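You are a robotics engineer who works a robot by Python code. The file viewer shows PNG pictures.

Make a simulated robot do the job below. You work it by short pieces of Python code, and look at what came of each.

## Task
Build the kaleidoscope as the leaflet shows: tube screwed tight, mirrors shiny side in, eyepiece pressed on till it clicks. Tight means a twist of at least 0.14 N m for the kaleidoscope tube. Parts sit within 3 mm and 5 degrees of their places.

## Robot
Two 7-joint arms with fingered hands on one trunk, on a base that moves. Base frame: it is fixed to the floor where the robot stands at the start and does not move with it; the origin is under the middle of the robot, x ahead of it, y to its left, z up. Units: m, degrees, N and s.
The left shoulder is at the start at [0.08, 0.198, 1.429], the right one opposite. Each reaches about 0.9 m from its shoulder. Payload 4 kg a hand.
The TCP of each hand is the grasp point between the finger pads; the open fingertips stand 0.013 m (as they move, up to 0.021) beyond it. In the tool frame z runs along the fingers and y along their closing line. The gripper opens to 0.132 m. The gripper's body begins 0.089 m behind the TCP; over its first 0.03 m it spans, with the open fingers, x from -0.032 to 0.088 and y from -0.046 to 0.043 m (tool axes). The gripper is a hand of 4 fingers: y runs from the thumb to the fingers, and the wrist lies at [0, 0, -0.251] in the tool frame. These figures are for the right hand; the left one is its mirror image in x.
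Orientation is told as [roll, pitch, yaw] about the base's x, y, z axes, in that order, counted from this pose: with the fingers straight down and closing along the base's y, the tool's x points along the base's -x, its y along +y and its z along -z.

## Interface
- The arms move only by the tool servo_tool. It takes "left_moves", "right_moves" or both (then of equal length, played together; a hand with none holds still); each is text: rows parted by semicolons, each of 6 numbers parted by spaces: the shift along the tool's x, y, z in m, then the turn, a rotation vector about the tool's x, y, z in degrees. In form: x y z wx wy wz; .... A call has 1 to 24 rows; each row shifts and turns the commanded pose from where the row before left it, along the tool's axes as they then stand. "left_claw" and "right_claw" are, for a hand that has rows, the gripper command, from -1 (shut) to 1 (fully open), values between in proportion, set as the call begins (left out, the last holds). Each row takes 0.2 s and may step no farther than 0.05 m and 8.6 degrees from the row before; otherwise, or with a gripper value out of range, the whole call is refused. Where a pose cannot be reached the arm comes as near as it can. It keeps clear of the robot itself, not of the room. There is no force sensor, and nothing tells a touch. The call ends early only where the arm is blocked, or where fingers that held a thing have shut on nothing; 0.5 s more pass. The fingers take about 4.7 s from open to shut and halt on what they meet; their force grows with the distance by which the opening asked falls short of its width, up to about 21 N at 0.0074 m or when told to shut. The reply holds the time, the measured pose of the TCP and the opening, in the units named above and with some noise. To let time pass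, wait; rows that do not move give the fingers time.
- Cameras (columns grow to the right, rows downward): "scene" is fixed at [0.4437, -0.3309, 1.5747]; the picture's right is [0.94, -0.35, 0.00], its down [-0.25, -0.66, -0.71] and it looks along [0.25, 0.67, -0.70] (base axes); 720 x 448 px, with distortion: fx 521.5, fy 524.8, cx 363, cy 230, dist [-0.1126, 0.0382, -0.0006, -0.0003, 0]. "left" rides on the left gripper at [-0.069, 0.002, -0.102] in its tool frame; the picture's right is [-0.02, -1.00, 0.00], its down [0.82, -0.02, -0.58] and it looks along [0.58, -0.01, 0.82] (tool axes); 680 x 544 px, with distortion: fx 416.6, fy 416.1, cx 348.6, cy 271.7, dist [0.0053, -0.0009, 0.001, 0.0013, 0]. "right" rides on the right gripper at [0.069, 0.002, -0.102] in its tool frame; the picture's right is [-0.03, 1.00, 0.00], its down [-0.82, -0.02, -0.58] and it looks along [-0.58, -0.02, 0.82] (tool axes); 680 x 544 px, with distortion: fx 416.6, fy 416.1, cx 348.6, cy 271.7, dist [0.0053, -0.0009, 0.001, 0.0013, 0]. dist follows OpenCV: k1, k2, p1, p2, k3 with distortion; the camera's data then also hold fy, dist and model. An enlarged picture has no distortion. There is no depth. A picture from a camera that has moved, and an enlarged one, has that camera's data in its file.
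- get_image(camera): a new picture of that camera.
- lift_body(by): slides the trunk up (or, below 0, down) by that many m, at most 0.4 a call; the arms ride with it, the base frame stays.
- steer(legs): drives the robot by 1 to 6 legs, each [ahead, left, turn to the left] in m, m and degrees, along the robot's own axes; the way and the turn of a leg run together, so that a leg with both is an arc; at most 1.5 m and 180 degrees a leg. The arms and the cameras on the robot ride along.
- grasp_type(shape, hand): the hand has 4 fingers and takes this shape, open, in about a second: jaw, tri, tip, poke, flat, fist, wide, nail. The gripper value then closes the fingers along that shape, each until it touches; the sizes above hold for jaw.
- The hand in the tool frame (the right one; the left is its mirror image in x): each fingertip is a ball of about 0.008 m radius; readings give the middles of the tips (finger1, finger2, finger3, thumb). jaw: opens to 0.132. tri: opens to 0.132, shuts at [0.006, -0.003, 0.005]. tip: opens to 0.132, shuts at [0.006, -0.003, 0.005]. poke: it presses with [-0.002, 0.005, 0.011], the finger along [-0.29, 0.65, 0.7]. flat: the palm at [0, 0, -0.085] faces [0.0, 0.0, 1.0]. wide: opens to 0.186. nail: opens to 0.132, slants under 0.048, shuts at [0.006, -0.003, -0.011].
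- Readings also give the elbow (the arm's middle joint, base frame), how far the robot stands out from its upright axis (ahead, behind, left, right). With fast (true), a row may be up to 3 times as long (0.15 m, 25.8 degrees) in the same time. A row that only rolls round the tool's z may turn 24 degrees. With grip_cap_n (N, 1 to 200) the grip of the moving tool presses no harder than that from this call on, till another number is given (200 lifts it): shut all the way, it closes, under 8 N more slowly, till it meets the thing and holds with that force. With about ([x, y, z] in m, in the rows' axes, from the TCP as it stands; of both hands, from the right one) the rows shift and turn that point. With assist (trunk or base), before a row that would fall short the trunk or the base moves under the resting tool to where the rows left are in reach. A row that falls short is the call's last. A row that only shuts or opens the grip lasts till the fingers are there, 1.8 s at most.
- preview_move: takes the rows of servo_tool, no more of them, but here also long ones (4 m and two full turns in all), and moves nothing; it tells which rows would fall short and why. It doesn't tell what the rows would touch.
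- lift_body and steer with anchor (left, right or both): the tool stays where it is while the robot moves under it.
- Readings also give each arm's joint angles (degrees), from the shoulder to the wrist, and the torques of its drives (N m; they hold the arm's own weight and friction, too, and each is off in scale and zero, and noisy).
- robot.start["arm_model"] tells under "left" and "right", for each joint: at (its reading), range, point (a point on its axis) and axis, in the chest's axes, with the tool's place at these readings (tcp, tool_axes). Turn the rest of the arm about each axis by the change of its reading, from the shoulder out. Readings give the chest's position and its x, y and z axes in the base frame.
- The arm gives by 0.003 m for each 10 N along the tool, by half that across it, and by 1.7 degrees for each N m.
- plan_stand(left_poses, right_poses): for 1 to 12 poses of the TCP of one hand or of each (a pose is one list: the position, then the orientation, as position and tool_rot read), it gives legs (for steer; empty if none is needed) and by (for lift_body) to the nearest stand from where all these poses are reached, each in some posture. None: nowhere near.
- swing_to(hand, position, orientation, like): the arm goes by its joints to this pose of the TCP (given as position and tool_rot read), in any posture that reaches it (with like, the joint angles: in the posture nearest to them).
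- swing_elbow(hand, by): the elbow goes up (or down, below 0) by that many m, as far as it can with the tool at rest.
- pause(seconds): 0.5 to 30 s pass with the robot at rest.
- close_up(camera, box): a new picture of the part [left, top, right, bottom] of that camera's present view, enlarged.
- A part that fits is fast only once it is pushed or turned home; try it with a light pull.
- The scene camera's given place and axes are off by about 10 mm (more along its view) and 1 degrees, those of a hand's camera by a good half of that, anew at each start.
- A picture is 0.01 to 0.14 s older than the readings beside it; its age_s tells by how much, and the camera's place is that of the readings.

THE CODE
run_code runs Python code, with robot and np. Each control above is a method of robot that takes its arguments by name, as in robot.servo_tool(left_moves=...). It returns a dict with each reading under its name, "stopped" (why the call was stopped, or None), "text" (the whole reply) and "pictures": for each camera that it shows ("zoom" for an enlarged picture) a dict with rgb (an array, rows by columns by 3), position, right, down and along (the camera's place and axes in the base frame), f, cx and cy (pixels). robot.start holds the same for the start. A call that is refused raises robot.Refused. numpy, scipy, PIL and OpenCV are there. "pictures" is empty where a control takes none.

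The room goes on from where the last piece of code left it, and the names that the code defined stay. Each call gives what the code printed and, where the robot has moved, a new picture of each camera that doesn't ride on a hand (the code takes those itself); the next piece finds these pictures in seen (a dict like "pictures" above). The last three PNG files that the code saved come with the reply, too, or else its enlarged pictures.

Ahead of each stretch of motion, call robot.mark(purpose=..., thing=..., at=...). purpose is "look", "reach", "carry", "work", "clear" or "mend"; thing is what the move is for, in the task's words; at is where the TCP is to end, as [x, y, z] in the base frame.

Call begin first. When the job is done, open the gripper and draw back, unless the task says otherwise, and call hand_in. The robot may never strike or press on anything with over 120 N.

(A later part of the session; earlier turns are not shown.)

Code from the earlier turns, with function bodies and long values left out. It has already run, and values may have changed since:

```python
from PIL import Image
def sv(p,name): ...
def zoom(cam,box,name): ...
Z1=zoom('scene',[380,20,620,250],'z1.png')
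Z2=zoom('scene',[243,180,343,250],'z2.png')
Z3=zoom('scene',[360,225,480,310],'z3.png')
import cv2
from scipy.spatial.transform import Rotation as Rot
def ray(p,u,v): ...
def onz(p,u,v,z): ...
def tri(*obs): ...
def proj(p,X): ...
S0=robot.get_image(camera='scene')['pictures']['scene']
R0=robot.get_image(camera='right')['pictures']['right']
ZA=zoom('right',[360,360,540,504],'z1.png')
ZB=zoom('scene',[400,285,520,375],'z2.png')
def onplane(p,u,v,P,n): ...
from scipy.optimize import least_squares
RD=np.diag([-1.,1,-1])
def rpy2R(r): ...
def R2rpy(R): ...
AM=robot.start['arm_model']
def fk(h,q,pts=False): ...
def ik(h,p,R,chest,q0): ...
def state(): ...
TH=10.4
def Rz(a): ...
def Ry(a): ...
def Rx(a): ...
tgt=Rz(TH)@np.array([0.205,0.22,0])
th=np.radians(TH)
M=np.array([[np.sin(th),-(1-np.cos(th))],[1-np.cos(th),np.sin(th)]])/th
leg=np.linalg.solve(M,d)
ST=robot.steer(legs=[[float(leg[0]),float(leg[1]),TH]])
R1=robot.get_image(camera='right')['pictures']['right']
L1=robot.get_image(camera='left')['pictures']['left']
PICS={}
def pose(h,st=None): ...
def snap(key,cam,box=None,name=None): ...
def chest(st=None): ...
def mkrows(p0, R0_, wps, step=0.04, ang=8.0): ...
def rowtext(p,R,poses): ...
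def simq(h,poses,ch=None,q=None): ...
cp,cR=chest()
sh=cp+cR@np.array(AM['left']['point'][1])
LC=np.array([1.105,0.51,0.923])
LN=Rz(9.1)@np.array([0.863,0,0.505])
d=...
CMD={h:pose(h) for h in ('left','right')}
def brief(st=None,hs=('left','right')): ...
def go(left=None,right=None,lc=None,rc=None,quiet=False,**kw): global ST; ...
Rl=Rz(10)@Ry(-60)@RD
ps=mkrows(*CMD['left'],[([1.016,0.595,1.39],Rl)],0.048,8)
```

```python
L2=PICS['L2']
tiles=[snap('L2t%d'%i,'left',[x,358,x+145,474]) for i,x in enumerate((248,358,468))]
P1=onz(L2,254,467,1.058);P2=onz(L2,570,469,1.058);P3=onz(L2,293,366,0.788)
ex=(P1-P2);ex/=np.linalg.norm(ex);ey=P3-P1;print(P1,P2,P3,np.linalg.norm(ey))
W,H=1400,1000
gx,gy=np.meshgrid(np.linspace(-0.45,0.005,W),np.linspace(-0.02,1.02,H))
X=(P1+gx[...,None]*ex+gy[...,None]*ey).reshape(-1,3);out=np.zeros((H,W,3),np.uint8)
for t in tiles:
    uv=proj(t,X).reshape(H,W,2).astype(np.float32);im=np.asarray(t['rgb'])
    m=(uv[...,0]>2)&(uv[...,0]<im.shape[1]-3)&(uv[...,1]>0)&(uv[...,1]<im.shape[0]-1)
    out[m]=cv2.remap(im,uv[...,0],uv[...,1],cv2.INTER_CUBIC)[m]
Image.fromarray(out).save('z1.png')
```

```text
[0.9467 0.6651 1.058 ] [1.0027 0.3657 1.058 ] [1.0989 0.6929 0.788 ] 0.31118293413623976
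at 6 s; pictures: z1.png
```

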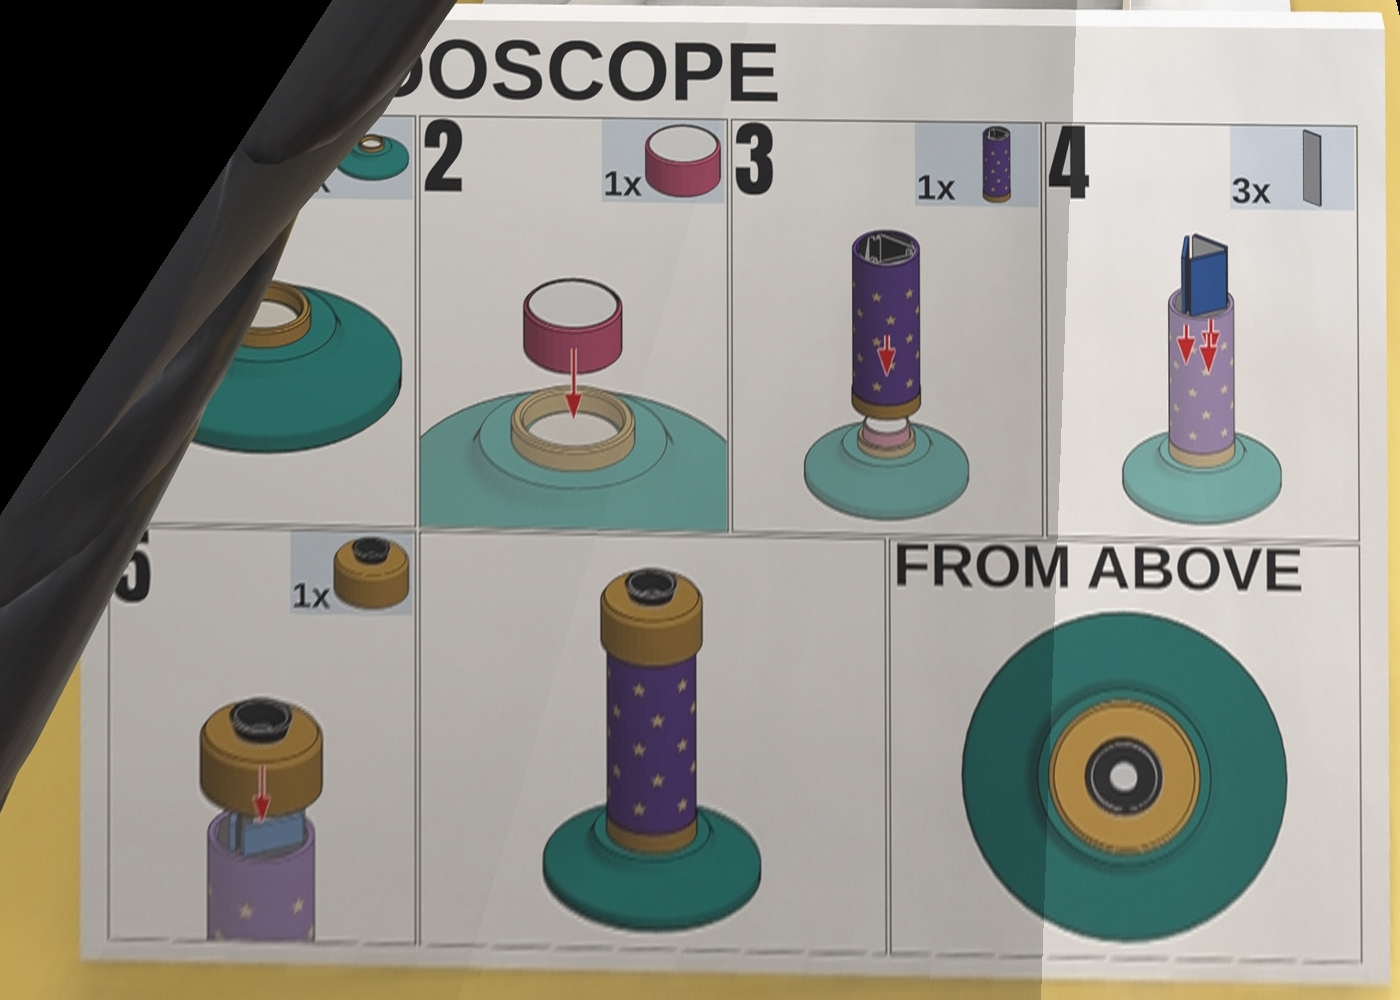

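```python
P=PICS
print('bead top',tri((P['R1bead'],330,306),(P['Z3'],102,133)))
print('collar top',tri((P['R1base'],353,355),(P['Z2'],353,168)))
print('holder1',tri((P['R1m'],350,88),(P['Z3'],179,306)),tri((P['R1m'],372,36),(P['Z3'],177,362)))
cp,cR=chest()
for dz in (-0.05,-0.08,-0.1):
    ch=(cp+[0,0,dz],cR);print(dz)
    for h,n,p,R in [('right','base',[0.596,0.51,0.92],rpy2R([0,0,TH])),('right','basehi',[0.596,0.51,1.07],rpy2R([0,0,TH])),('right','eye',[0.83,0.07,0.805],rpy2R([0,0,TH])),('left','bead',[0.718,0.345,0.8],rpy2R([0,0,TH])),('left','base',[0.596,0.51,0.83],rpy2R([0,0,TH]))]+[('left','hold%d,%d'%(a,t),np.array([0.596,0.51,0.825])-Rz(a)@[0.04,0,0],Rz(a)@Ry(-t)@RD) for a in (-80,-50,-20) for t in (55,)]:
        q,e=ik(h,p,R,ch,np.array(AM[h]['at'])); pts=fk(h,q,True)[2]@cR.T+ch[0]; print(' ',h,n,q.round(0),round(e,1),pts[3],pts[5])
```

```text
bead top (array([0.6995, 0.3172, 0.8225]), [0.010485374567053393, 0.010485374567053255])
collar top (array([0.5787, 0.4675, 0.8514]), [0.011107653743397953, 0.011107653743397757])
holder1 (array([0.6911, 0.2232, 0.8337]), [0.009623674097405437, 0.009623674097405227]) (array([0.6903, 0.2216, 0.8054]), [0.00969912467617873, 0.009699124676178894])
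-0.05
  right base [-41.  30.  21.  48. 138. 123.  89.] 0.0 [0.4062 0.2686 1.1588] [0.596  0.51   1.1713]
  right basehi [-41.  31.  39.  47. 110. 161.  60.] 0.0 [0.4182 0.2836 1.2139] [0.596  0.51   1.3213]
  right eye [ 12.  60. -12.  19. 159.  77.  57.] 7.9 [0.5519 0.0767 1.2124] [0.818  0.0703 1.0589]
  left bead [-24.  45.   2.  26.  25. -87. 139.] 0.0 [0.4439 0.4096 1.1738] [0.718  0.3449 1.0513]
  left base [  -5.   -6.   39.   61.   38. -116.  134.] 0.0 [0.2905 0.48   1.0925] [0.596  0.5099 1.0813]
  left hold-80,55 [  27.   23.    9.   38.   90. -124.   12.] 0.0 [0.3336 0.5841 1.1029] [0.5532 0.7521 0.9691]
  left hold-50,55 [  32.  -11.   27.   63.   87. -103.   22.] 0.0 [0.2211 0.5016 1.0623] [0.4379 0.6983 0.9691]
  left hold-20,55 [ 24. -34.  29.  83.  72. -64.  28.] 0.0 [0.1266 0.4279 1.0689] [0.3649 0.594  0.9691]
-0.08
  right base [-41.  30.  24.  50. 133. 130.  84.] 0.0 [0.4075 0.2701 1.1346] [0.596  0.51   1.1713]
  right basehi [-41.  31.  48.  40. 106. 164.  57.] 0.0 [0.4191 0.285  1.2095] [0.596  0.51   1.3213]
  right eye [ 12.  54.  -4.  24. 155.  88.  53.] 0.0 [0.5467 0.0766 1.1751] [0.83   0.07   1.0563]
  left bead [-24.  37.  11.  32.  29. -97. 143.] 0.0 [0.43   0.4128 1.1337] [0.718  0.3449 1.0513]
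  left base [  -5.   -8.   43.   63.   42. -123.  137.] 0.0 [0.2906 0.48   1.0682] [0.596  0.5099 1.0813]
  left hold-80,55 [  27.   17.   16.   44.   96. -132.   22.] 0.0 [0.3226 0.5754 1.0688] [0.5532 0.7521 0.9691]
  left hold-50,55 [  31.  -14.   31.   68.   89. -108.   28.] 0.0 [0.2157 0.4967 1.0351] [0.4379 0.6983 0.9691]
  left hold-20,55 [ 24. -37.  32.  88.  71. -67.  34.] 0.0 [0.1204 0.4237 1.0436] [0.3649 0.594  0.9691]
-0.1
  right base [-41.  30.  26.  51. 130. 135.  81.] 0.0 [0.4089 0.2718 1.1196] [0.596  0.51   1.1713]
  right basehi [-41.  31.  53.  33. 106. 164.  57.] 0.0 [0.419  0.285  1.2095] [0.596  0.51   1.3213]
  right eye [ 12.  47.   4.  30. 151.  97.  49.] 0.0 [0.5348 0.0767 1.1413] [0.83   0.07   1.0563]
  left bead [ -24.   34.   16.   35.   32. -103.  146.] 0.0 [0.4249 0.4139 1.1123] [0.718  0.3449 1.0513]
  left base [  -5.   -8.   46.   64.   45. -128.  140.] 0.0 [0.2916 0.4801 1.0528] [0.596  0.5099 1.0813]
  left hold-80,55 [  27.   15.   20.   47.  100. -136.   28.] 0.0 [0.3177 0.5715 1.0483] [0.5532 0.7521 0.9691]
  left hold-50,55 [  31.  -16.   33.   71.   90. -110.   33.] 0.0 [0.2132 0.4944 1.0172] [0.4379 0.6983 0.9691]
  left hold-20,55 [ 24. -38.  33.  91.  70. -70.  38.] 0.0 [0.1172 0.4217 1.0264] [0.3649 0.594  0.9691]
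at 6 s; pictures: none, as the robot has not moved
```

```python
def tips(h,st=None):
    st=st or ST;p,R=pose(h,st);return np.array(st[h+'_fingertips'])@R.T+p
_snap=snap
def snap(key,cam,box=None,name=None):
    p=_snap(key,cam,box,name);p['st']={k:v for k,v in ST.items() if k!='pictures'};return p
def boxat(cam,X,w,p=None):
    p=p or robot.get_image(camera=cam)['pictures'][cam];H,W=p['rgb'].shape[:2];u,v=proj(p,X)[0];h=w*H/W
    u=np.clip(u,w/2,W-w/2);v=np.clip(v,h/2,H-h/2);return [round(u-w/2),round(v-h/2),round(u+w/2),round(v+h/2)]
def zat(key,cam,X,w=120,name=None): return snap(key,cam,boxat(cam,X,w),name)
def draw(p,pts=(),balls=(),lines=(),name=None,s=1):
    im=cv2.resize(np.asarray(p['rgb']).copy(),None,fx=s,fy=s,interpolation=cv2.INTER_CUBIC)
    f=lambda uv:tuple(int(round(((x+.5)*s-.5)*16)) for x in uv)
    for X in pts: cv2.circle(im,f(proj(p,X)[0]),32,(255,0,0),-1,cv2.LINE_AA,4)
    for X,r in balls:
        d=X-p['position'];d/=np.linalg.norm(d);a=np.cross(d,[0,.1,1]);a/=np.linalg.norm(a);b=np.cross(d,a);t=np.linspace(0,2*np.pi,40)[:,None]
        lines=list(lines)+[X+r*(a*np.cos(t)+b*np.sin(t))]
    for L in lines: cv2.polylines(im,[np.array([f(uv) for uv in proj(p,np.array(L))],np.int32)],False,(0,255,0),1,cv2.LINE_AA,4)
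    if name: Image.fromarray(im).save(name)
    return im
p=zat('Sf1','scene',tips('right').mean(0),120)
draw(p,pts=tips('right'),balls=[(x,0.008) for x in tips('right')],name='z1.png')
p=snap('R1b','right');draw(p,pts=tips('right'),balls=[(x,0.008) for x in tips('right')],name='z2.png',s=2)
for i in range(3):
    q=robot.get_image(camera='right')['pictures']['right'];print(q['position'],q['right'],q['along'])
pr,Rr=pose('right');print(Rr.T@(q['position']-pr))
```

```text
[0.4655 0.3184 1.1162] [-0.1638  0.9865  0.0033] [ 0.5701  0.0974 -0.8157]
[0.4655 0.3184 1.1162] [-0.1638  0.9865  0.0033] [ 0.5701  0.0974 -0.8157]
[0.4655 0.3184 1.1162] [-0.1638  0.9865  0.0033] [ 0.5701  0.0974 -0.8157]
[ 0.0675  0.0011 -0.1012]
at 6 s; pictures: z1.png, z2.png
```

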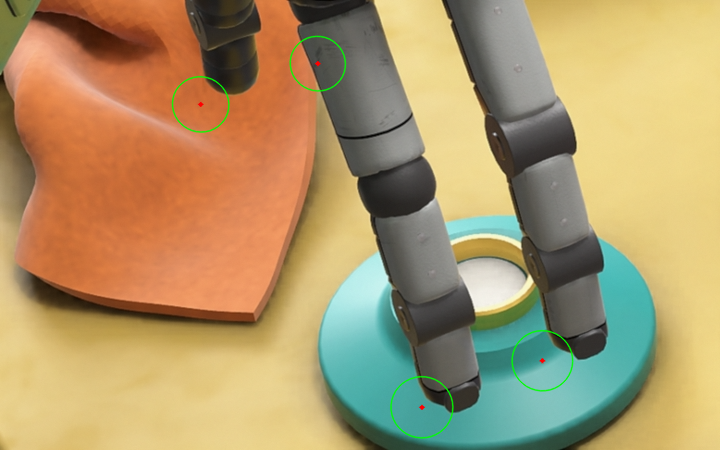

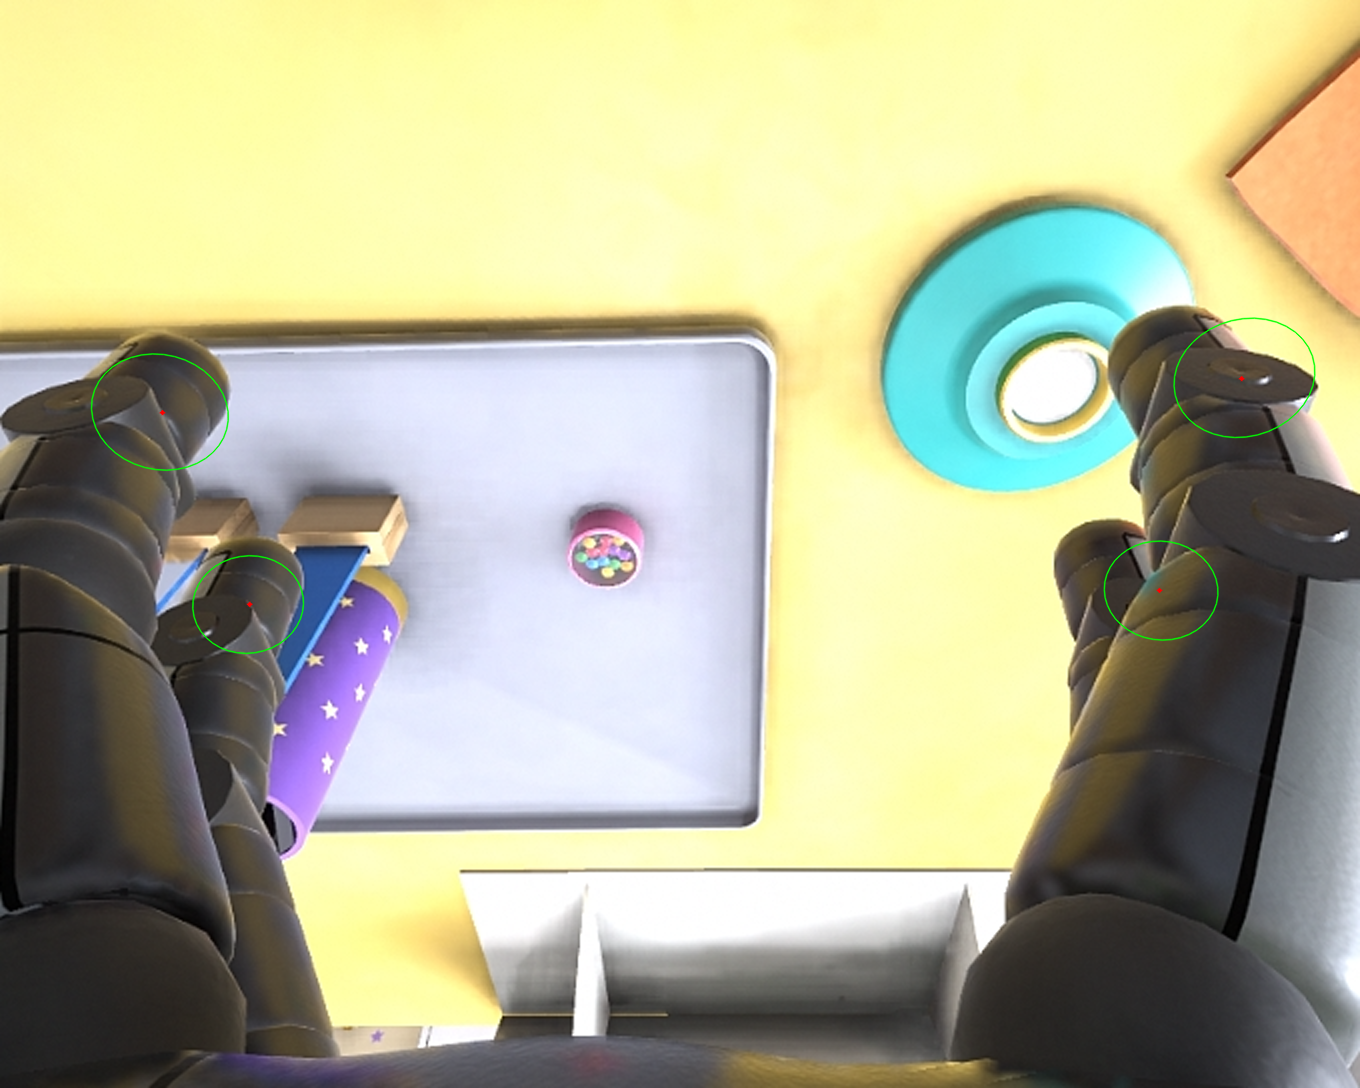

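```python
robot.mark(purpose='reach',thing='bead cell',at=[0.705,0.33,0.92])
ST=robot.lift_body(by=-0.07); brief()
CMD={h:pose(h) for h in ('left','right')}
pl=mkrows(*CMD['left'],[([0.80,0.47,1.14],Rz(10)@Ry(-28)@RD,7),([0.705,0.33,0.92],Rz(TH)@RD,7)])
pr=mkrows(*CMD['right'],[([0.57,0.22,1.02],Rz(TH)@RD,4),([0.69,0.105,1.04],Rz(TH)@RD,5)])
claw=lambda w: w/0.066-1
print(robot.preview_move(left_moves=rowtext(*CMD['left'],pl),right_moves=rowtext(*CMD['right'],pr+[pr[-1]]*5))['text'])
go(left=pl,right=pr,lc=claw(0.05))
```

```text
t 7.5 stopped None
left [1.0171, 0.5944, 1.3225] [0.4, -60.5, 9.8] w 0.1319 q [-2.1, 80.5, 6.5, 23.3, 14.3, -59.2, 107.4] tau [1.2, 21.65, 13.8, 7.45, 0.06, 0.88, 0.13]
right [0.5322, 0.3316, 0.9454] [0.0, -0.2, 10.8] w 0.132 q [-32.0, -13.9, 51.6, 78.3, 111.7, 158.0, 53.5] tau [0.7, 8.2, 12.03, 7.78, 0.08, -0.04, -0.03]
every row is in reach
left fingertips at the last pose, as now bent (base frame): [[0.708, 0.405, 0.916], [0.673, 0.399, 0.916], [0.699, 0.253, 0.916], [0.735, 0.26, 0.916]]
right fingertips at the last pose, as now bent (base frame): [[0.661, 0.174, 1.031], [0.697, 0.181, 1.031], [0.724, 0.035, 1.031], [0.688, 0.029, 1.031]]
t 10.7 stopped None
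left [0.7022, 0.329, 0.9228] [-0.1, 0.5, 10.4] w 0.0493 q [-24.6, 22.9, 43.8, 28.8, 41.2, -119.3, 154.7] tau [1.27, 15.95, 12.66, 6.88, 0.01, 0.05, 0.07]
right [0.6905, 0.1032, 1.0385] [0.1, -0.1, 10.5] w 0.132 q [6.6, -7.7, 82.0, 41.1, 112.0, 157.1, 15.9] tau [0.85, 10.41, 13.26, 7.4, 0.06, 0.05, -0.1]
at 11 s; pictures: scene
```

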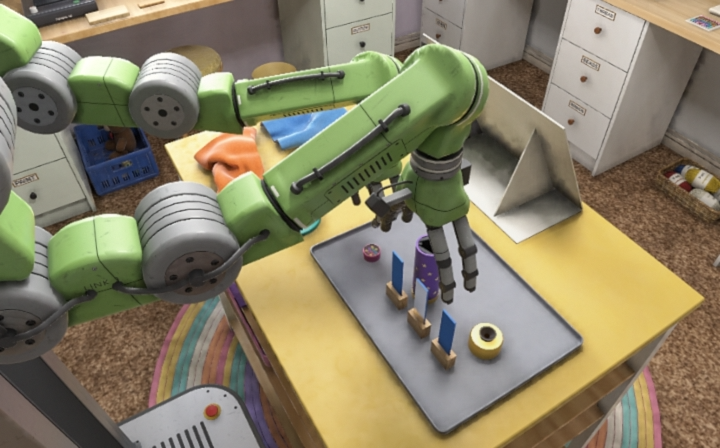

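```python
snap('L3','left',None,'left.png');snap('R3','right',None,'right.png')
for k,h in (('L3','left'),('R3','right')):
    p,R=pose(h);q=PICS[k];print(R.T@(q['position']-p),R.T@q['right'],R.T@q['along'])
print(ST['left_fingertips'])
```

```text
[-0.0698  0.0008 -0.1031] [-0.025  -0.9997 -0.0019] [ 0.5771 -0.016   0.8165]
[ 0.0686  0.0005 -0.1023] [-0.0272  0.9996  0.0007] [-0.5768 -0.0162  0.8168]
[[-0.0188, 0.0338, 0.0055], [0.0183, 0.0323, 0.0056], [0.017, -0.0324, 0.0052], [-0.0185, -0.0328, 0.0051]]
at 11 s; pictures: left.png, right.png
```

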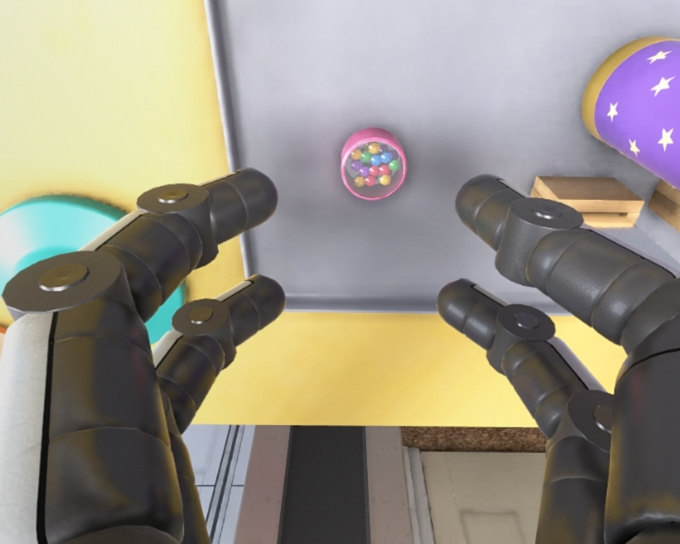

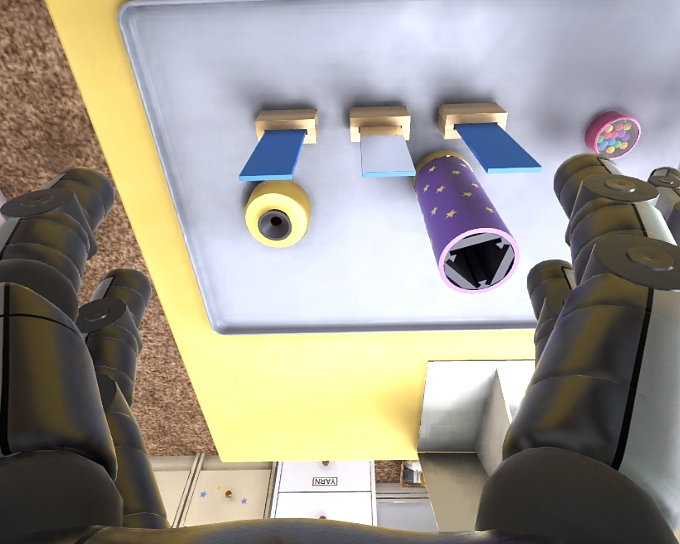

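```python
snap('R3tube','right',[422,215,535,305],'z1.png');snap('R3a','right',[230,95,425,251],'z2.png');snap('R3b','right',[425,60,650,240],'z3.png');
```

```text
at 11 s; pictures: z1.png, z2.png, z3.png
```

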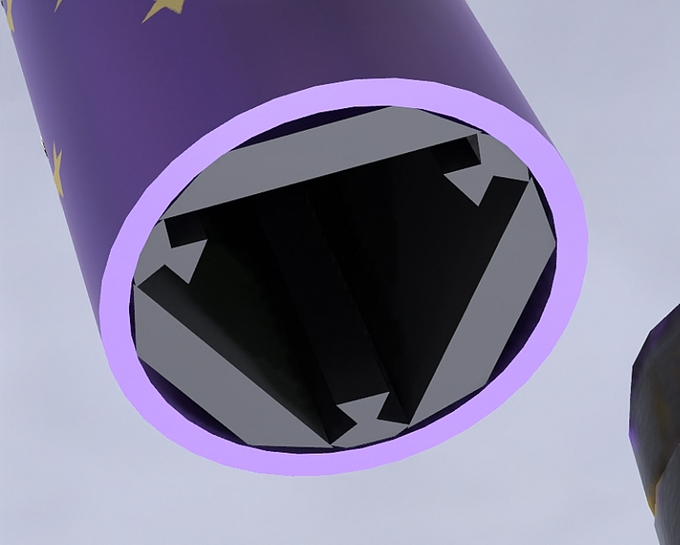

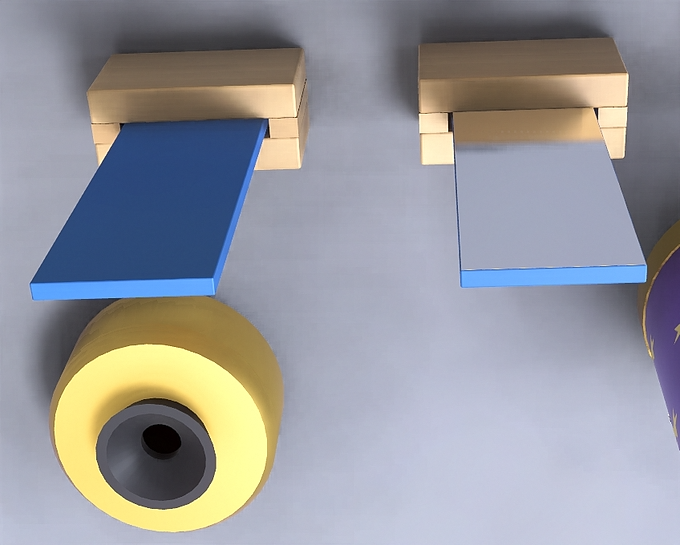

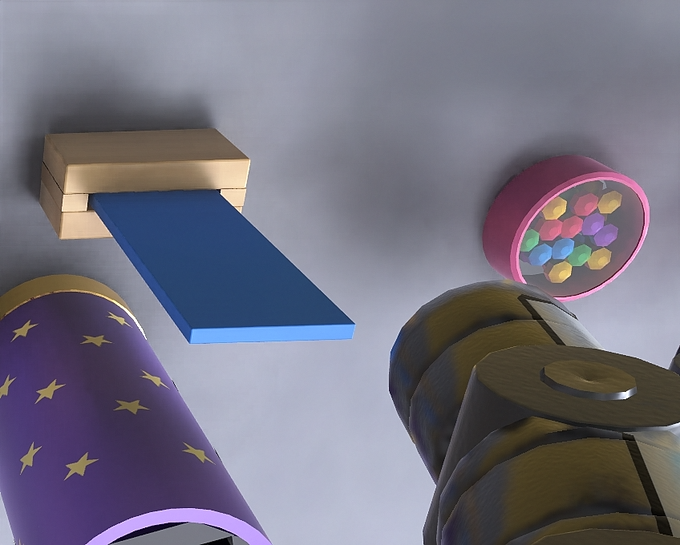

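```python
snap('L3bead','left',[318,118,431,208],'z1.png');snap('L3h','left',[520,140,660,252],'z2.png');p=zat('Sf3','scene',tips('right').mean(0),120);draw(p,pts=tips('right'),name='z3.png');
```

```text
at 11 s; pictures: z1.png, z2.png, z3.png
```

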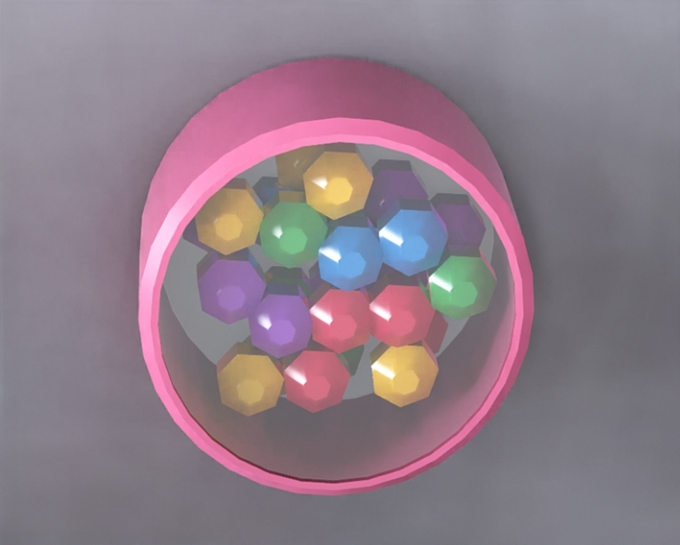

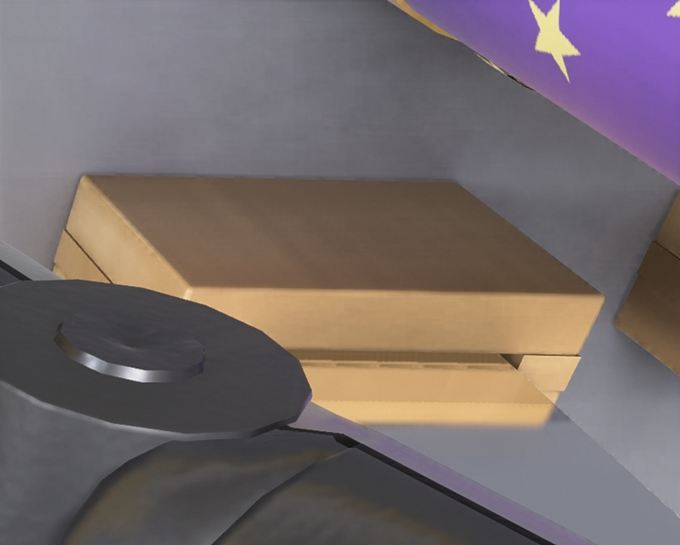

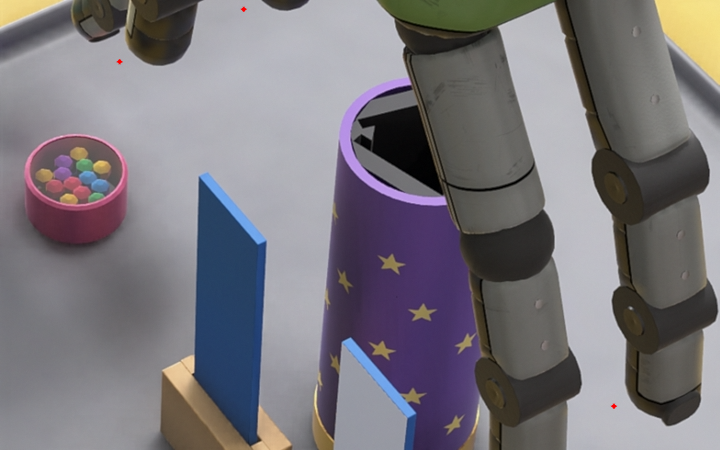

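```python
OBS={
'm3nr':dict(R3a=(30,283),ZA=(160,524),ZB=(329,191)),'m3nl':dict(R3a=(214,278),ZA=(279,513),ZB=(270,122)),'m3fr':dict(R3a=(32,299),ZB=(336,188)),'m3fl':dict(R3a=(214,295),ZB=(277,119)),
'm2nr':dict(R3a=(461,270),ZA=(444,495),Z3=(396,351)),'m2nl':dict(R3a=(646,265),Z3=(338,283)),'m2fr':dict(R3a=(461,287),Z3=(404,348)),'m2fl':dict(R3a=(646,281),Z3=(346,280)),
'm1nr':dict(R3b=(191,329),Z3=(264,198)),'m1nl':dict(R3b=(355,323),Z3=(212,137)),'m1fr':dict(R3b=(190,343),Z3=(271,195)),'m1fl':dict(R3b=(353,338),Z3=(219,134)),
'h3tnr':dict(R3a=(87,91),ZA=(104,206),ZB=(295,374)),'h3tnl':dict(R3a=(294,85),ZA=(251,187),ZB=(216,275)),'h3bnr':dict(R3a=(110,54),ZA=(99,124),ZB=(290,420)),'h3bnl':dict(R3a=(303,48),ZA=(238,105)),
'h2tnr':dict(R3a=(419,79),ZA=(342,175),ZB=(169,219)),'h2tnl':dict(R3a=(628,73),ZA=(497,155),ZB=(100,127)),'h2bnr':dict(R3a=(419,43),ZA=(325,94),ZB=(167,265)),'h2bnl':dict(R3a=(612,38),ZA=(470,74)),
'h1tnr':dict(R3b=(66,165),R1m=(207,88),Z3=(248,393)),'h1tnl':dict(R3b=(250,158),R1m=(350,88),Z3=(179,306)),'h1bnr':dict(R3b=(46,134),R1m=(243,39)),'h1bnl':dict(R3b=(216,128),R1m=(373,36),Z3=(177,362)),
'h1tfr':dict(R3b=(59,239),Z3=(293,375),L3h=(604,296)),'h1tfl':dict(R1m=(358,131),L3h=(189,289)),'h1bfl':dict(R1m=(385,80),L3h=(82,176)),
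'bf':dict(R1bead=(339,344),Z3=(125,129),L3bead=(338,185),R3b=(559,272)),'bfl':dict(R1bead=(396,326),Z3=(105,117),L3bead=(230,220),R3b=(600,259)),'bnl':dict(R1bead=(371,248),Z3=(74,136),L3bead=(249,382),R3b=(610,202)),'bnr':dict(R1bead=(283,254),L3bead=(404,373),R3b=(555,208)),
'cloth':dict(Z2=(108,208),R1b=(614,88),L1=(499,48)),'sFR':dict(Z1=(384,436),R1b=(230,435.5),R3=(427,361)),'sFL':dict(Z1=(166,237),L2=(283,498)),'sTL':dict(Z1=(207,38),L2=(254,468)),
'collar':dict(R1base=(352,356),Z2=(353,168))}
def nomtips(h,w):
    s=1 if h=='right' else -1;y=w/2+0.008
    return np.array([[.018*s,y,.005],[-.018*s,y,.005],[-.018*s,-y,.005],[.018*s,-y,.005]])
def camR(p):
    U,_,V=np.linalg.svd(np.array([p['right'],p['down'],p['along']],float).T);return U@V
def orth(r,a):
    r=np.array(r);a=np.array(a);U,_,V=np.linalg.svd(np.array([r,np.cross(a,r),a]).T);return U@V
NOM={'right':(np.array([.069,.002,-.102]),orth([-.026,.9996,.001],[-.577,-.0155,.8166])),'left':(np.array([-.069,.002,-.102]),orth([-.025,-.9997,-.001],[.577,-.015,.8166]))}
def toolof(p):
    t,Rn=NOM[p['cam']];R=camR(p)@Rn.T;return np.array(p['position'])-R@t,R
TIPOBS=[('R1b',x,uv,2.5) for x,uv in zip(nomtips('right',.132),[(586,180),(553.5,282.5),(125,291.5),(82.5,194)])]+[('L3',x,uv,1.5) for x,uv in zip(nomtips('left',.0493),[(249,197),(261,298),(461,302),(484,202)])]
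tp,tR=toolof(PICS['R1b']);tt=nomtips('right',.132)@tR.T+tp
KNOWN=[('Sf1',tt[0],(230,68),4),('Sf1',tt[3],(448,380),5),('Sf1',tt[2],(575,328),5)]
tp,tR=toolof(PICS['R3']);tt=nomtips('right',.132)@tR.T+tp
KNOWN+=[('Sf3',tt[0],(160,35),4),('Sf3',tt[2],(660,387),5)]
CAL={c:np.zeros(6) for c in ('scene','left','right')}
def corr(p,c=None,e=None):
    c=CAL[p['cam']] if c is None else c
    if e is not None: c=c+e
    R=camR(p);q=dict(p);q['position']=np.array(p['position'])+R@c[:3];R=R@Rot.from_rotvec(c[3:]).as_matrix();q['right'],q['down'],q['along']=R.T;return q
def stkey(p): return (p['cam'],)+tuple(np.round(p['position'],4))
def bundle(verbose=True):
    global PT,STE
    names=list(OBS);keys=sorted({k for o in OBS.values() for k in o}|{k[0] for k in KNOWN})
    sts=sorted({stkey(PICS[k]) for k in keys if PICS[k]['cam']!='scene'});cams=['scene','left','right']
    X0=[tri(*[(corr(PICS[k]),*uv) for k,uv in OBS[n].items()])[0] for n in names]
    x0=np.r_[np.concatenate([CAL[c] for c in cams]),np.zeros(6*len(sts)),np.ravel(X0)]
    by={k:([i for i,n in enumerate(names) if k in OBS[n]],np.array([OBS[n][k] for n in names if k in OBS[n]],float)) for k in keys}
    def f(x,rep=False):
        C={c:x[6*i:6*i+6] for i,c in enumerate(cams)};E={s:x[18+6*i:24+6*i] for i,s in enumerate(sts)};X=x[18+6*len(sts):].reshape(-1,3);r=[]
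        Q={k:corr(PICS[k],C[PICS[k]['cam']],E.get(stkey(PICS[k]))) for k in keys}
        for k,(ii,uv) in by.items():
            if ii:
                d=proj(Q[k],X[ii])-uv;r.append(d.ravel()/1.2)
                if rep: print(k,np.abs(d).max().round(1),names[ii[np.abs(d).max(1).argmax()]],end='; ')
        for k,Xk,uv,s in KNOWN:
            d=proj(Q[k],Xk)[0]-uv;r.append(d/s)
            if rep: print(k,d.round(1),end='; ')
        for k,xt,uv,s in TIPOBS:
            p=PICS[k];tp,tR=toolof(p);d=proj(corr(p,C[p['cam']]),tp+tR@xt)[0]-uv;r.append(d/s)
            if rep: print('tip',k,d.round(1),end='; ')
        for c in cams: r.append(C[c]/(np.array([.01,.01,.015,.017,.017,.017])*(1 if c=='scene' else .55)))
        for s in sts: r.append(E[s]/np.array([.0005]*3+[.0015]*3))
        return np.concatenate(r)
    s=least_squares(f,x0,x_scale=0.001,loss='soft_l1',f_scale=2)
    x=s.x
    for i,c in enumerate(cams): CAL[c]=x[6*i:6*i+6]
    STE={s_:x[18+6*i:24+6*i] for i,s_ in enumerate(sts)};PT=dict(zip(names,x[18+6*len(sts):].reshape(-1,3)))
    if verbose:
        f(x,True);print();sd=np.sqrt(np.diag(np.linalg.inv(s.jac.T@s.jac)))
        for i,c in enumerate(cams): print(c,CAL[c][:3]*1000,np.degrees(CAL[c][3:]),'sd',(sd[6*i:6*i+3]*1000).round(1),np.degrees(sd[6*i+3:6*i+6]).round(2))
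        for k,e in STE.items(): print(k[0],np.array(k[1:]),(e[:3]*1000).round(2),np.degrees(e[3:]).round(2))
bundle()
for k,v in PT.items(): print(k,v)
```

```text
L1 0.8 cloth; L2 0.5 sFL; L3bead 0.5 bfl; L3h 0.1 h1bfl; R1b 1.2 cloth; R1base 0.3 collar; R1bead 1.2 bnl; R1m 1.7 h1tnr; R3 1.1 sFR; R3a 0.9 h3bnr; R3b 2.0 h1tnl; Z1 1.2 sFR; Z2 0.6 cloth; Z3 2.3 h1tnr; ZA 2.0 h3bnr; ZB 2.2 h3bnr; Sf1 [ 2.2 -0.1]; Sf1 [ 3.7 -1.9]; Sf1 [ 1.  -0.5]; Sf3 [-0.1 -1.7]; Sf3 [-0.1 -2.7]; tip R1b [-0.6  1.4]; tip R1b [ 0.2 -1.2]; tip R1b [-1.6 -2.1]; tip R1b [-0.6  0.4]; tip L3 [0.6 0.1]; tip L3 [0.3 0.5]; tip L3 [-1.1 -0.3]; tip L3 [-0.8  0.1]; 
scene [ 2.27   -5.2514 10.6444] [-0.9587 -0.7497 -0.0192] sd [2.4 2.3 2.1] [0.16 0.16 0.13]
left [-5.7389  0.6982  0.6672] [0.3121 0.5816 0.1233] sd [0.8 0.7 0.7] [0.3  0.3  0.23]
right [ 6.6099  4.132  -5.6069] [-0.1941 -0.6593 -0.0408] sd [0.7 0.5 0.6] [0.16 0.16 0.11]
left [0.5141 0.6218 1.1149] [ 0.17 -0.2  -0.17] [0.04 0.03 0.  ]
left [0.7716 0.3427 1.0253] [ 0.17  0.02 -0.08] [-0.    0.02 -0.  ]
left [0.9634 0.5844 1.5011] [-0.04  0.04 -0.03] [-0.02 -0.02  0.01]
right [0.3171 0.0061 1.1153] [-0.23 -0.08 -0.02] [ 0.01 -0.09  0.  ]
right [0.4639 0.3207 1.1164] [0.02 0.07 0.04] [-0.    0.   -0.02]
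right [0.4655 0.3184 1.1162] [ 0.25  0.2  -0.14] [-0.04  0.04  0.03]
right [0.6228 0.091  1.1407] [ 0.32 -0.04  0.15] [ 0.01  0.05 -0.02]
m3nr [0.7235 0.0483 0.9241]
m3nl [0.7181 0.0777 0.9241]
m3fr [0.7262 0.0486 0.9242]
m3fl [0.721  0.078  0.9239]
m2nr [0.7106 0.1173 0.924 ]
m2nl [0.7048 0.1462 0.9252]
m2fr [0.7134 0.1177 0.9241]
m2fl [0.7078 0.1471 0.9242]
m1nr [0.6977 0.1859 0.9242]
m1nl [0.6921 0.2153 0.9241]
m1fr [0.7007 0.187  0.9233]
m1fl [0.6954 0.2169 0.9227]
h3tnr [0.7192 0.0403 0.8341]
h3tnl [0.7114 0.0832 0.8337]
h3bnr [0.7197 0.04   0.8042]
h3bnl [0.7115 0.0832 0.804 ]
h2tnr [0.7061 0.1091 0.8338]
h2tnl [0.6986 0.1523 0.8335]
h2bnr [0.7065 0.1091 0.8043]
h2bnl [0.6988 0.1521 0.8039]
h1tnr [0.693  0.1777 0.8356]
h1tnl [0.6857 0.2213 0.8341]
h1bnr [0.693  0.1775 0.8066]
h1bnl [0.6852 0.2203 0.8057]
h1tfr [0.7105 0.1808 0.8353]
h1tfl [0.7023 0.2234 0.835 ]
h1bfl [0.7025 0.2234 0.8058]
bf [0.7035 0.3179 0.819 ]
bfl [0.6987 0.3261 0.819 ]
bnl [0.6848 0.3212 0.8187]
bnr [0.6883 0.3081 0.8186]
cloth [0.5007 0.52   0.8061]
sFR [0.983  0.2465 0.801 ]
sFL [0.9085 0.6596 0.8026]
sTL [0.9482 0.666  1.0645]
collar [0.5764 0.4749 0.8387]
at 11 s; pictures: none, as the robot has not moved
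```

```python
from scipy.ndimage import map_coordinates,gaussian_filter
def C(k):
    p=PICS[k] if isinstance(k,str) else k;return corr(p,None,STE.get(stkey(p)))
def circ(c,r,n=72,a=(0,360),R=np.eye(3)):
    t=np.radians(np.linspace(*a,n));return np.array(c)+r*np.stack([np.cos(t),np.sin(t),0*t],1)@R.T
def edges(p,X,w):
    uv=proj(p,X);T=np.gradient(uv,axis=0);N=np.stack([T[:,1],-T[:,0]],1);N/=np.linalg.norm(N,axis=1)[:,None]
    im=gaussian_filter(np.asarray(p['rgb']).astype(float),(.8,.8,0));s=np.arange(-w,w+.01,.25);G=uv[:,None]+N[:,None]*s[None,:,None]
    v=np.stack([map_coordinates(im[...,c],[G[...,1],G[...,0]],order=1,mode='nearest') for c in range(3)],-1)
    g=gaussian_filter(np.linalg.norm(np.gradient(v,axis=1),axis=2),(0,2));j=g.argmax(1);ok=(j>1)&(j<len(s)-2)&(g.max(1)>1.2)&(uv[:,0]>3)&(uv[:,1]>3)&(uv[:,0]<im.shape[1]-4)&(uv[:,1]<im.shape[0]-4)
    return G[np.arange(len(j)),j][ok]
def pdist(p,X,pts):
    uv=proj(p,X);T=np.gradient(uv,axis=0);N=np.stack([T[:,1],-T[:,0]],1);N/=np.linalg.norm(N,axis=1)[:,None]
    j=np.linalg.norm(pts[:,None]-uv[None],axis=2).argmin(1);return ((pts-uv[j])*N[j]).sum(1)
def fitcirc(views,z0,r=None,fixz=False,w=3,name=None,x0=None):
    Q={k:C(k) for k in views};D={k:np.array(v,float) for k,v in views.items() if v is not None}
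    if x0 is None:
        A=np.array([onz(Q[k],*uv,z0) for k in D for uv in D[k]]);c=A.mean(0);x=np.r_[c,r or np.linalg.norm(A-c,axis=1).mean()]
    else: x=np.array(x0,float)
    def f(x): return np.concatenate([pdist(Q[k],circ(x[:3],x[3],360),D[k]) for k in D]+[[(x[3]-r)*1e6 if r else 0,(x[2]-z0)*1e6 if fixz else 0]])
    for it in range(3):
        if D: s=least_squares(f,x,x_scale=1e-3,loss='soft_l1' if it==0 else 'cauchy',diff_step=None);x=s.x
        if it<2: D={k:edges(Q[k],circ(x[:3],x[3],120),w) for k in Q}
    print('circle',x.round(5),'med',np.median(np.abs(s.fun)).round(2),{k:len(v) for k,v in D.items()})
    if name:
        ims=[draw(Q[k],lines=[circ(x[:3],x[3])]) for k in Q];H=max(i.shape[0] for i in ims)
        Image.fromarray(np.hstack([np.pad(i,((0,H-i.shape[0]),(0,0),(0,0))) for i in ims])).save(name)
    return x
bead=fitcirc({'L3bead':[(139,305),(336,118),(534,305),(335,494),(197,172),(476,438)],'R1bead':[(218,300),(330,214),(441,305),(330,393)],'Z3':[(56,135),(100,99),(148,133),(104,167)]},0.82,name='z1.png')
col=fitcirc({'R1base':[(254,375),(375,264),(320,444),(420,400),(290,295)],'Z2':[(287,172),(353,123),(418,165),(353,214)]},0.839,name='z2.png')
coli=fitcirc({'R1base':[(272,380),(320,433),(410,393),(443,335)],'Z2':[(296,170),(353,129),(409,165),(353,208)]},0.839,w=2)
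sho=fitcirc({'R1base':[(193,370),(385,200),(310,471),(250,255)],'Z2':[(255,195),(453,182),(355,253),(290,236),(430,226)]},0.831)
rim=fitcirc({'R1base':[(52,350),(380,35),(255,530),(170,115),(100,465),(560,130)],'Z2':[(179,240),(544,225),(365,104),(360,362),(230,147)]},0.81)
tube=fitcirc({'R3tube':[(99,315),(385,78),(588,240),(305,476),(200,140),(520,380)],'Z3':[(335,100),(413,48),(493,108),(413,162)]},0.92,name='z3.png')
cup=fitcirc({'R3a':[(96,455),(155,403),(216,455),(155,509)],'ZB':[(452,238),(494,203),(538,243),(495,277)]},0.84)
et=fitcirc({'R3a':[(54,435),(160,344),(267,440),(160,531)],'ZB':[(411,245),(485,188),(567,258),(490,320)]},0.835)
T=C('R3tube');A=np.array([onz(T,u,v,tube[2]) for u,v in [(165,218),(478,133),(529,181),(409,424),(331,444),(137,287),(171,247),(207,239),(480,164),(443,174),(492,175),(477,206),(378,418),(390,393),(357,422),(335,404),(164,264),(188,283)]])-tube[:3]
print((A[:,:2]*1000).round(1).tolist())
```

```text
circle [0.6937 0.3159 0.8224 0.0167] med 0.42 {'L3bead': 118, 'R1bead': 93, 'Z3': 93}
circle [0.5765 0.4752 0.8388 0.0209] med 0.39 {'R1base': 111, 'Z2': 97}
circle [0.5761 0.475  0.8398 0.0179] med 0.19 {'R1base': 41, 'Z2': 112}
circle [0.5766 0.4752 0.8318 0.0318] med 0.38 {'R1base': 100, 'Z2': 109}
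circle [0.5768 0.4754 0.8128 0.0595] med 0.6 {'R1base': 102, 'Z2': 114}
circle [0.7526 0.1965 0.9354 0.0244] med 0.25 {'R3tube': 120, 'Z3': 119}
circle [0.802  0.0597 0.8404 0.0145] med 0.27 {'R3a': 115, 'ZB': 116}
circle [0.802  0.0597 0.8325 0.0261] med 0.25 {'R3a': 120, 'ZB': 120}
[[-5.4, -20.0], [-19.6, 7.2], [-15.1, 14.1], [15.6, 12.8], [19.4, 5.6], [3.1, -20.4], [-2.1, -18.4], [-3.6, -15.2], [-16.3, 8.6], [-14.6, 5.5], [-15.2, 10.3], [-11.6, 10.1], [15.3, 9.3], [12.0, 9.5], [16.2, 7.3], [14.3, 4.3], [-0.0, -18.6], [1.8, -15.5]]
at 11 s; pictures: z2.png, z3.png
```

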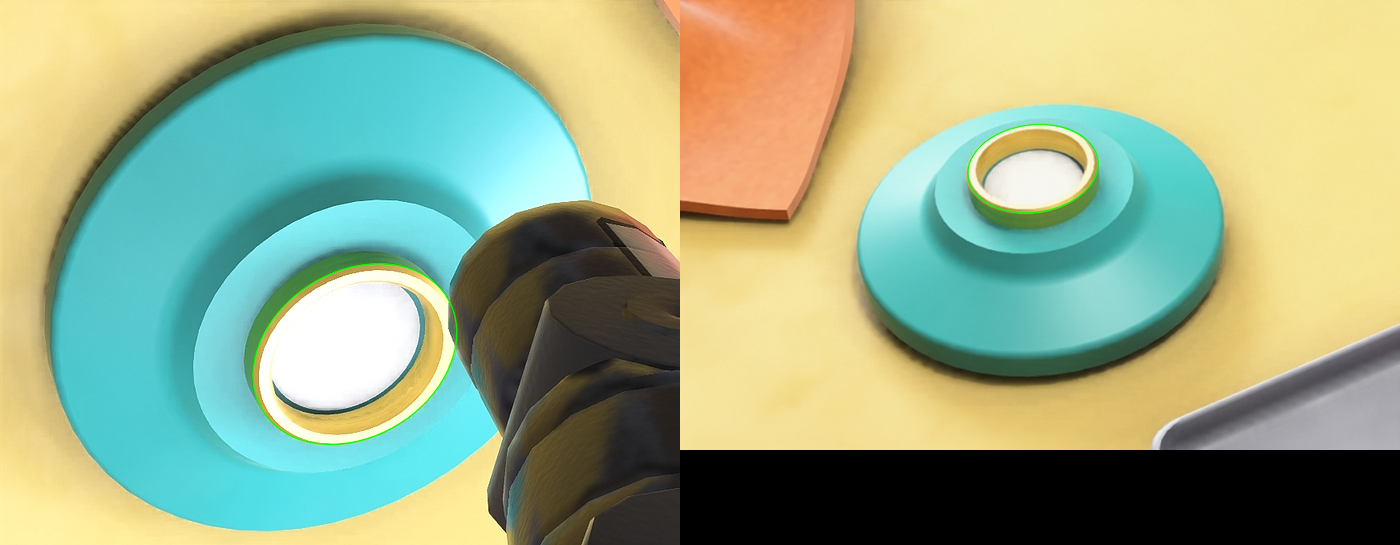

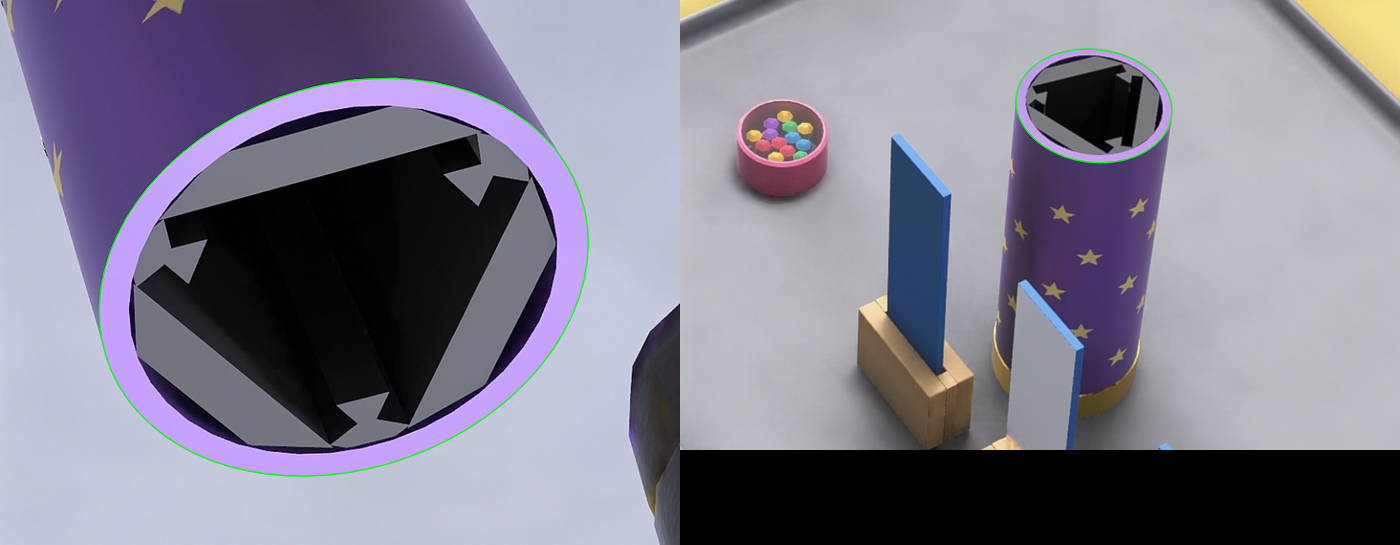

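```python
def cur(h):
    p=dict(robot.get_image(camera=h)['pictures'][h]);p['cam']=h;return toolof(p)
def sync(*hs):
    for h in hs or ('left','right'): CMD[h]=cur(h)
def show(h):
    p,R=cur(h);print(h,'cam-derived',p.round(4),R2rpy(R).round(2),'cmd',CMD[h][0].round(4),R2rpy(CMD[h][1]).round(2))
show('left');show('right');sync()
g=[bead[0],bead[1],0.8225]
robot.mark(purpose='reach',thing='bead cell',at=[float(x) for x in g])
go(left=mkrows(*CMD['left'],[([g[0],g[1],0.85],Rz(TH)@RD,3),(g,Rz(TH)@RD,2)]),lc=claw(0.034));show('left')
p=snap('L4','left',None,'left.png');zat('L4bead','left',bead[:3]+[0,-0.006,0],260,'z1.png');zat('S4','scene',bead[:3]+[0.02,0.03,0],120,'z2.png');
```

```text
left cam-derived [0.7033 0.3278 0.9239] [-0.16  0.51 10.41] cmd [0.705 0.33  0.92 ] [-0.   0.  10.4]
right cam-derived [0.6911 0.1017 1.0388] [ 0.11 -0.08 10.43] cmd [0.69  0.105 1.04 ] [ 0.   0.  10.4]
t 12.9 stopped None
left [0.6944, 0.3168, 0.8192] [0.0, -0.2, 10.4] w 0.0328 q [-26.3, 27.6, 27.4, 26.1, 30.3, -98.1, 145.8] tau [1.78, 16.09, 12.56, 6.73, 0.13, -0.04, 0.12]
left cam-derived [0.6957 0.3178 0.8192] [ 0.08 -0.25 10.45] cmd [0.6937 0.3159 0.8225] [ 0.   0.  10.4]
at 13 s; pictures: scene, left.png, z1.png, z2.png
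```

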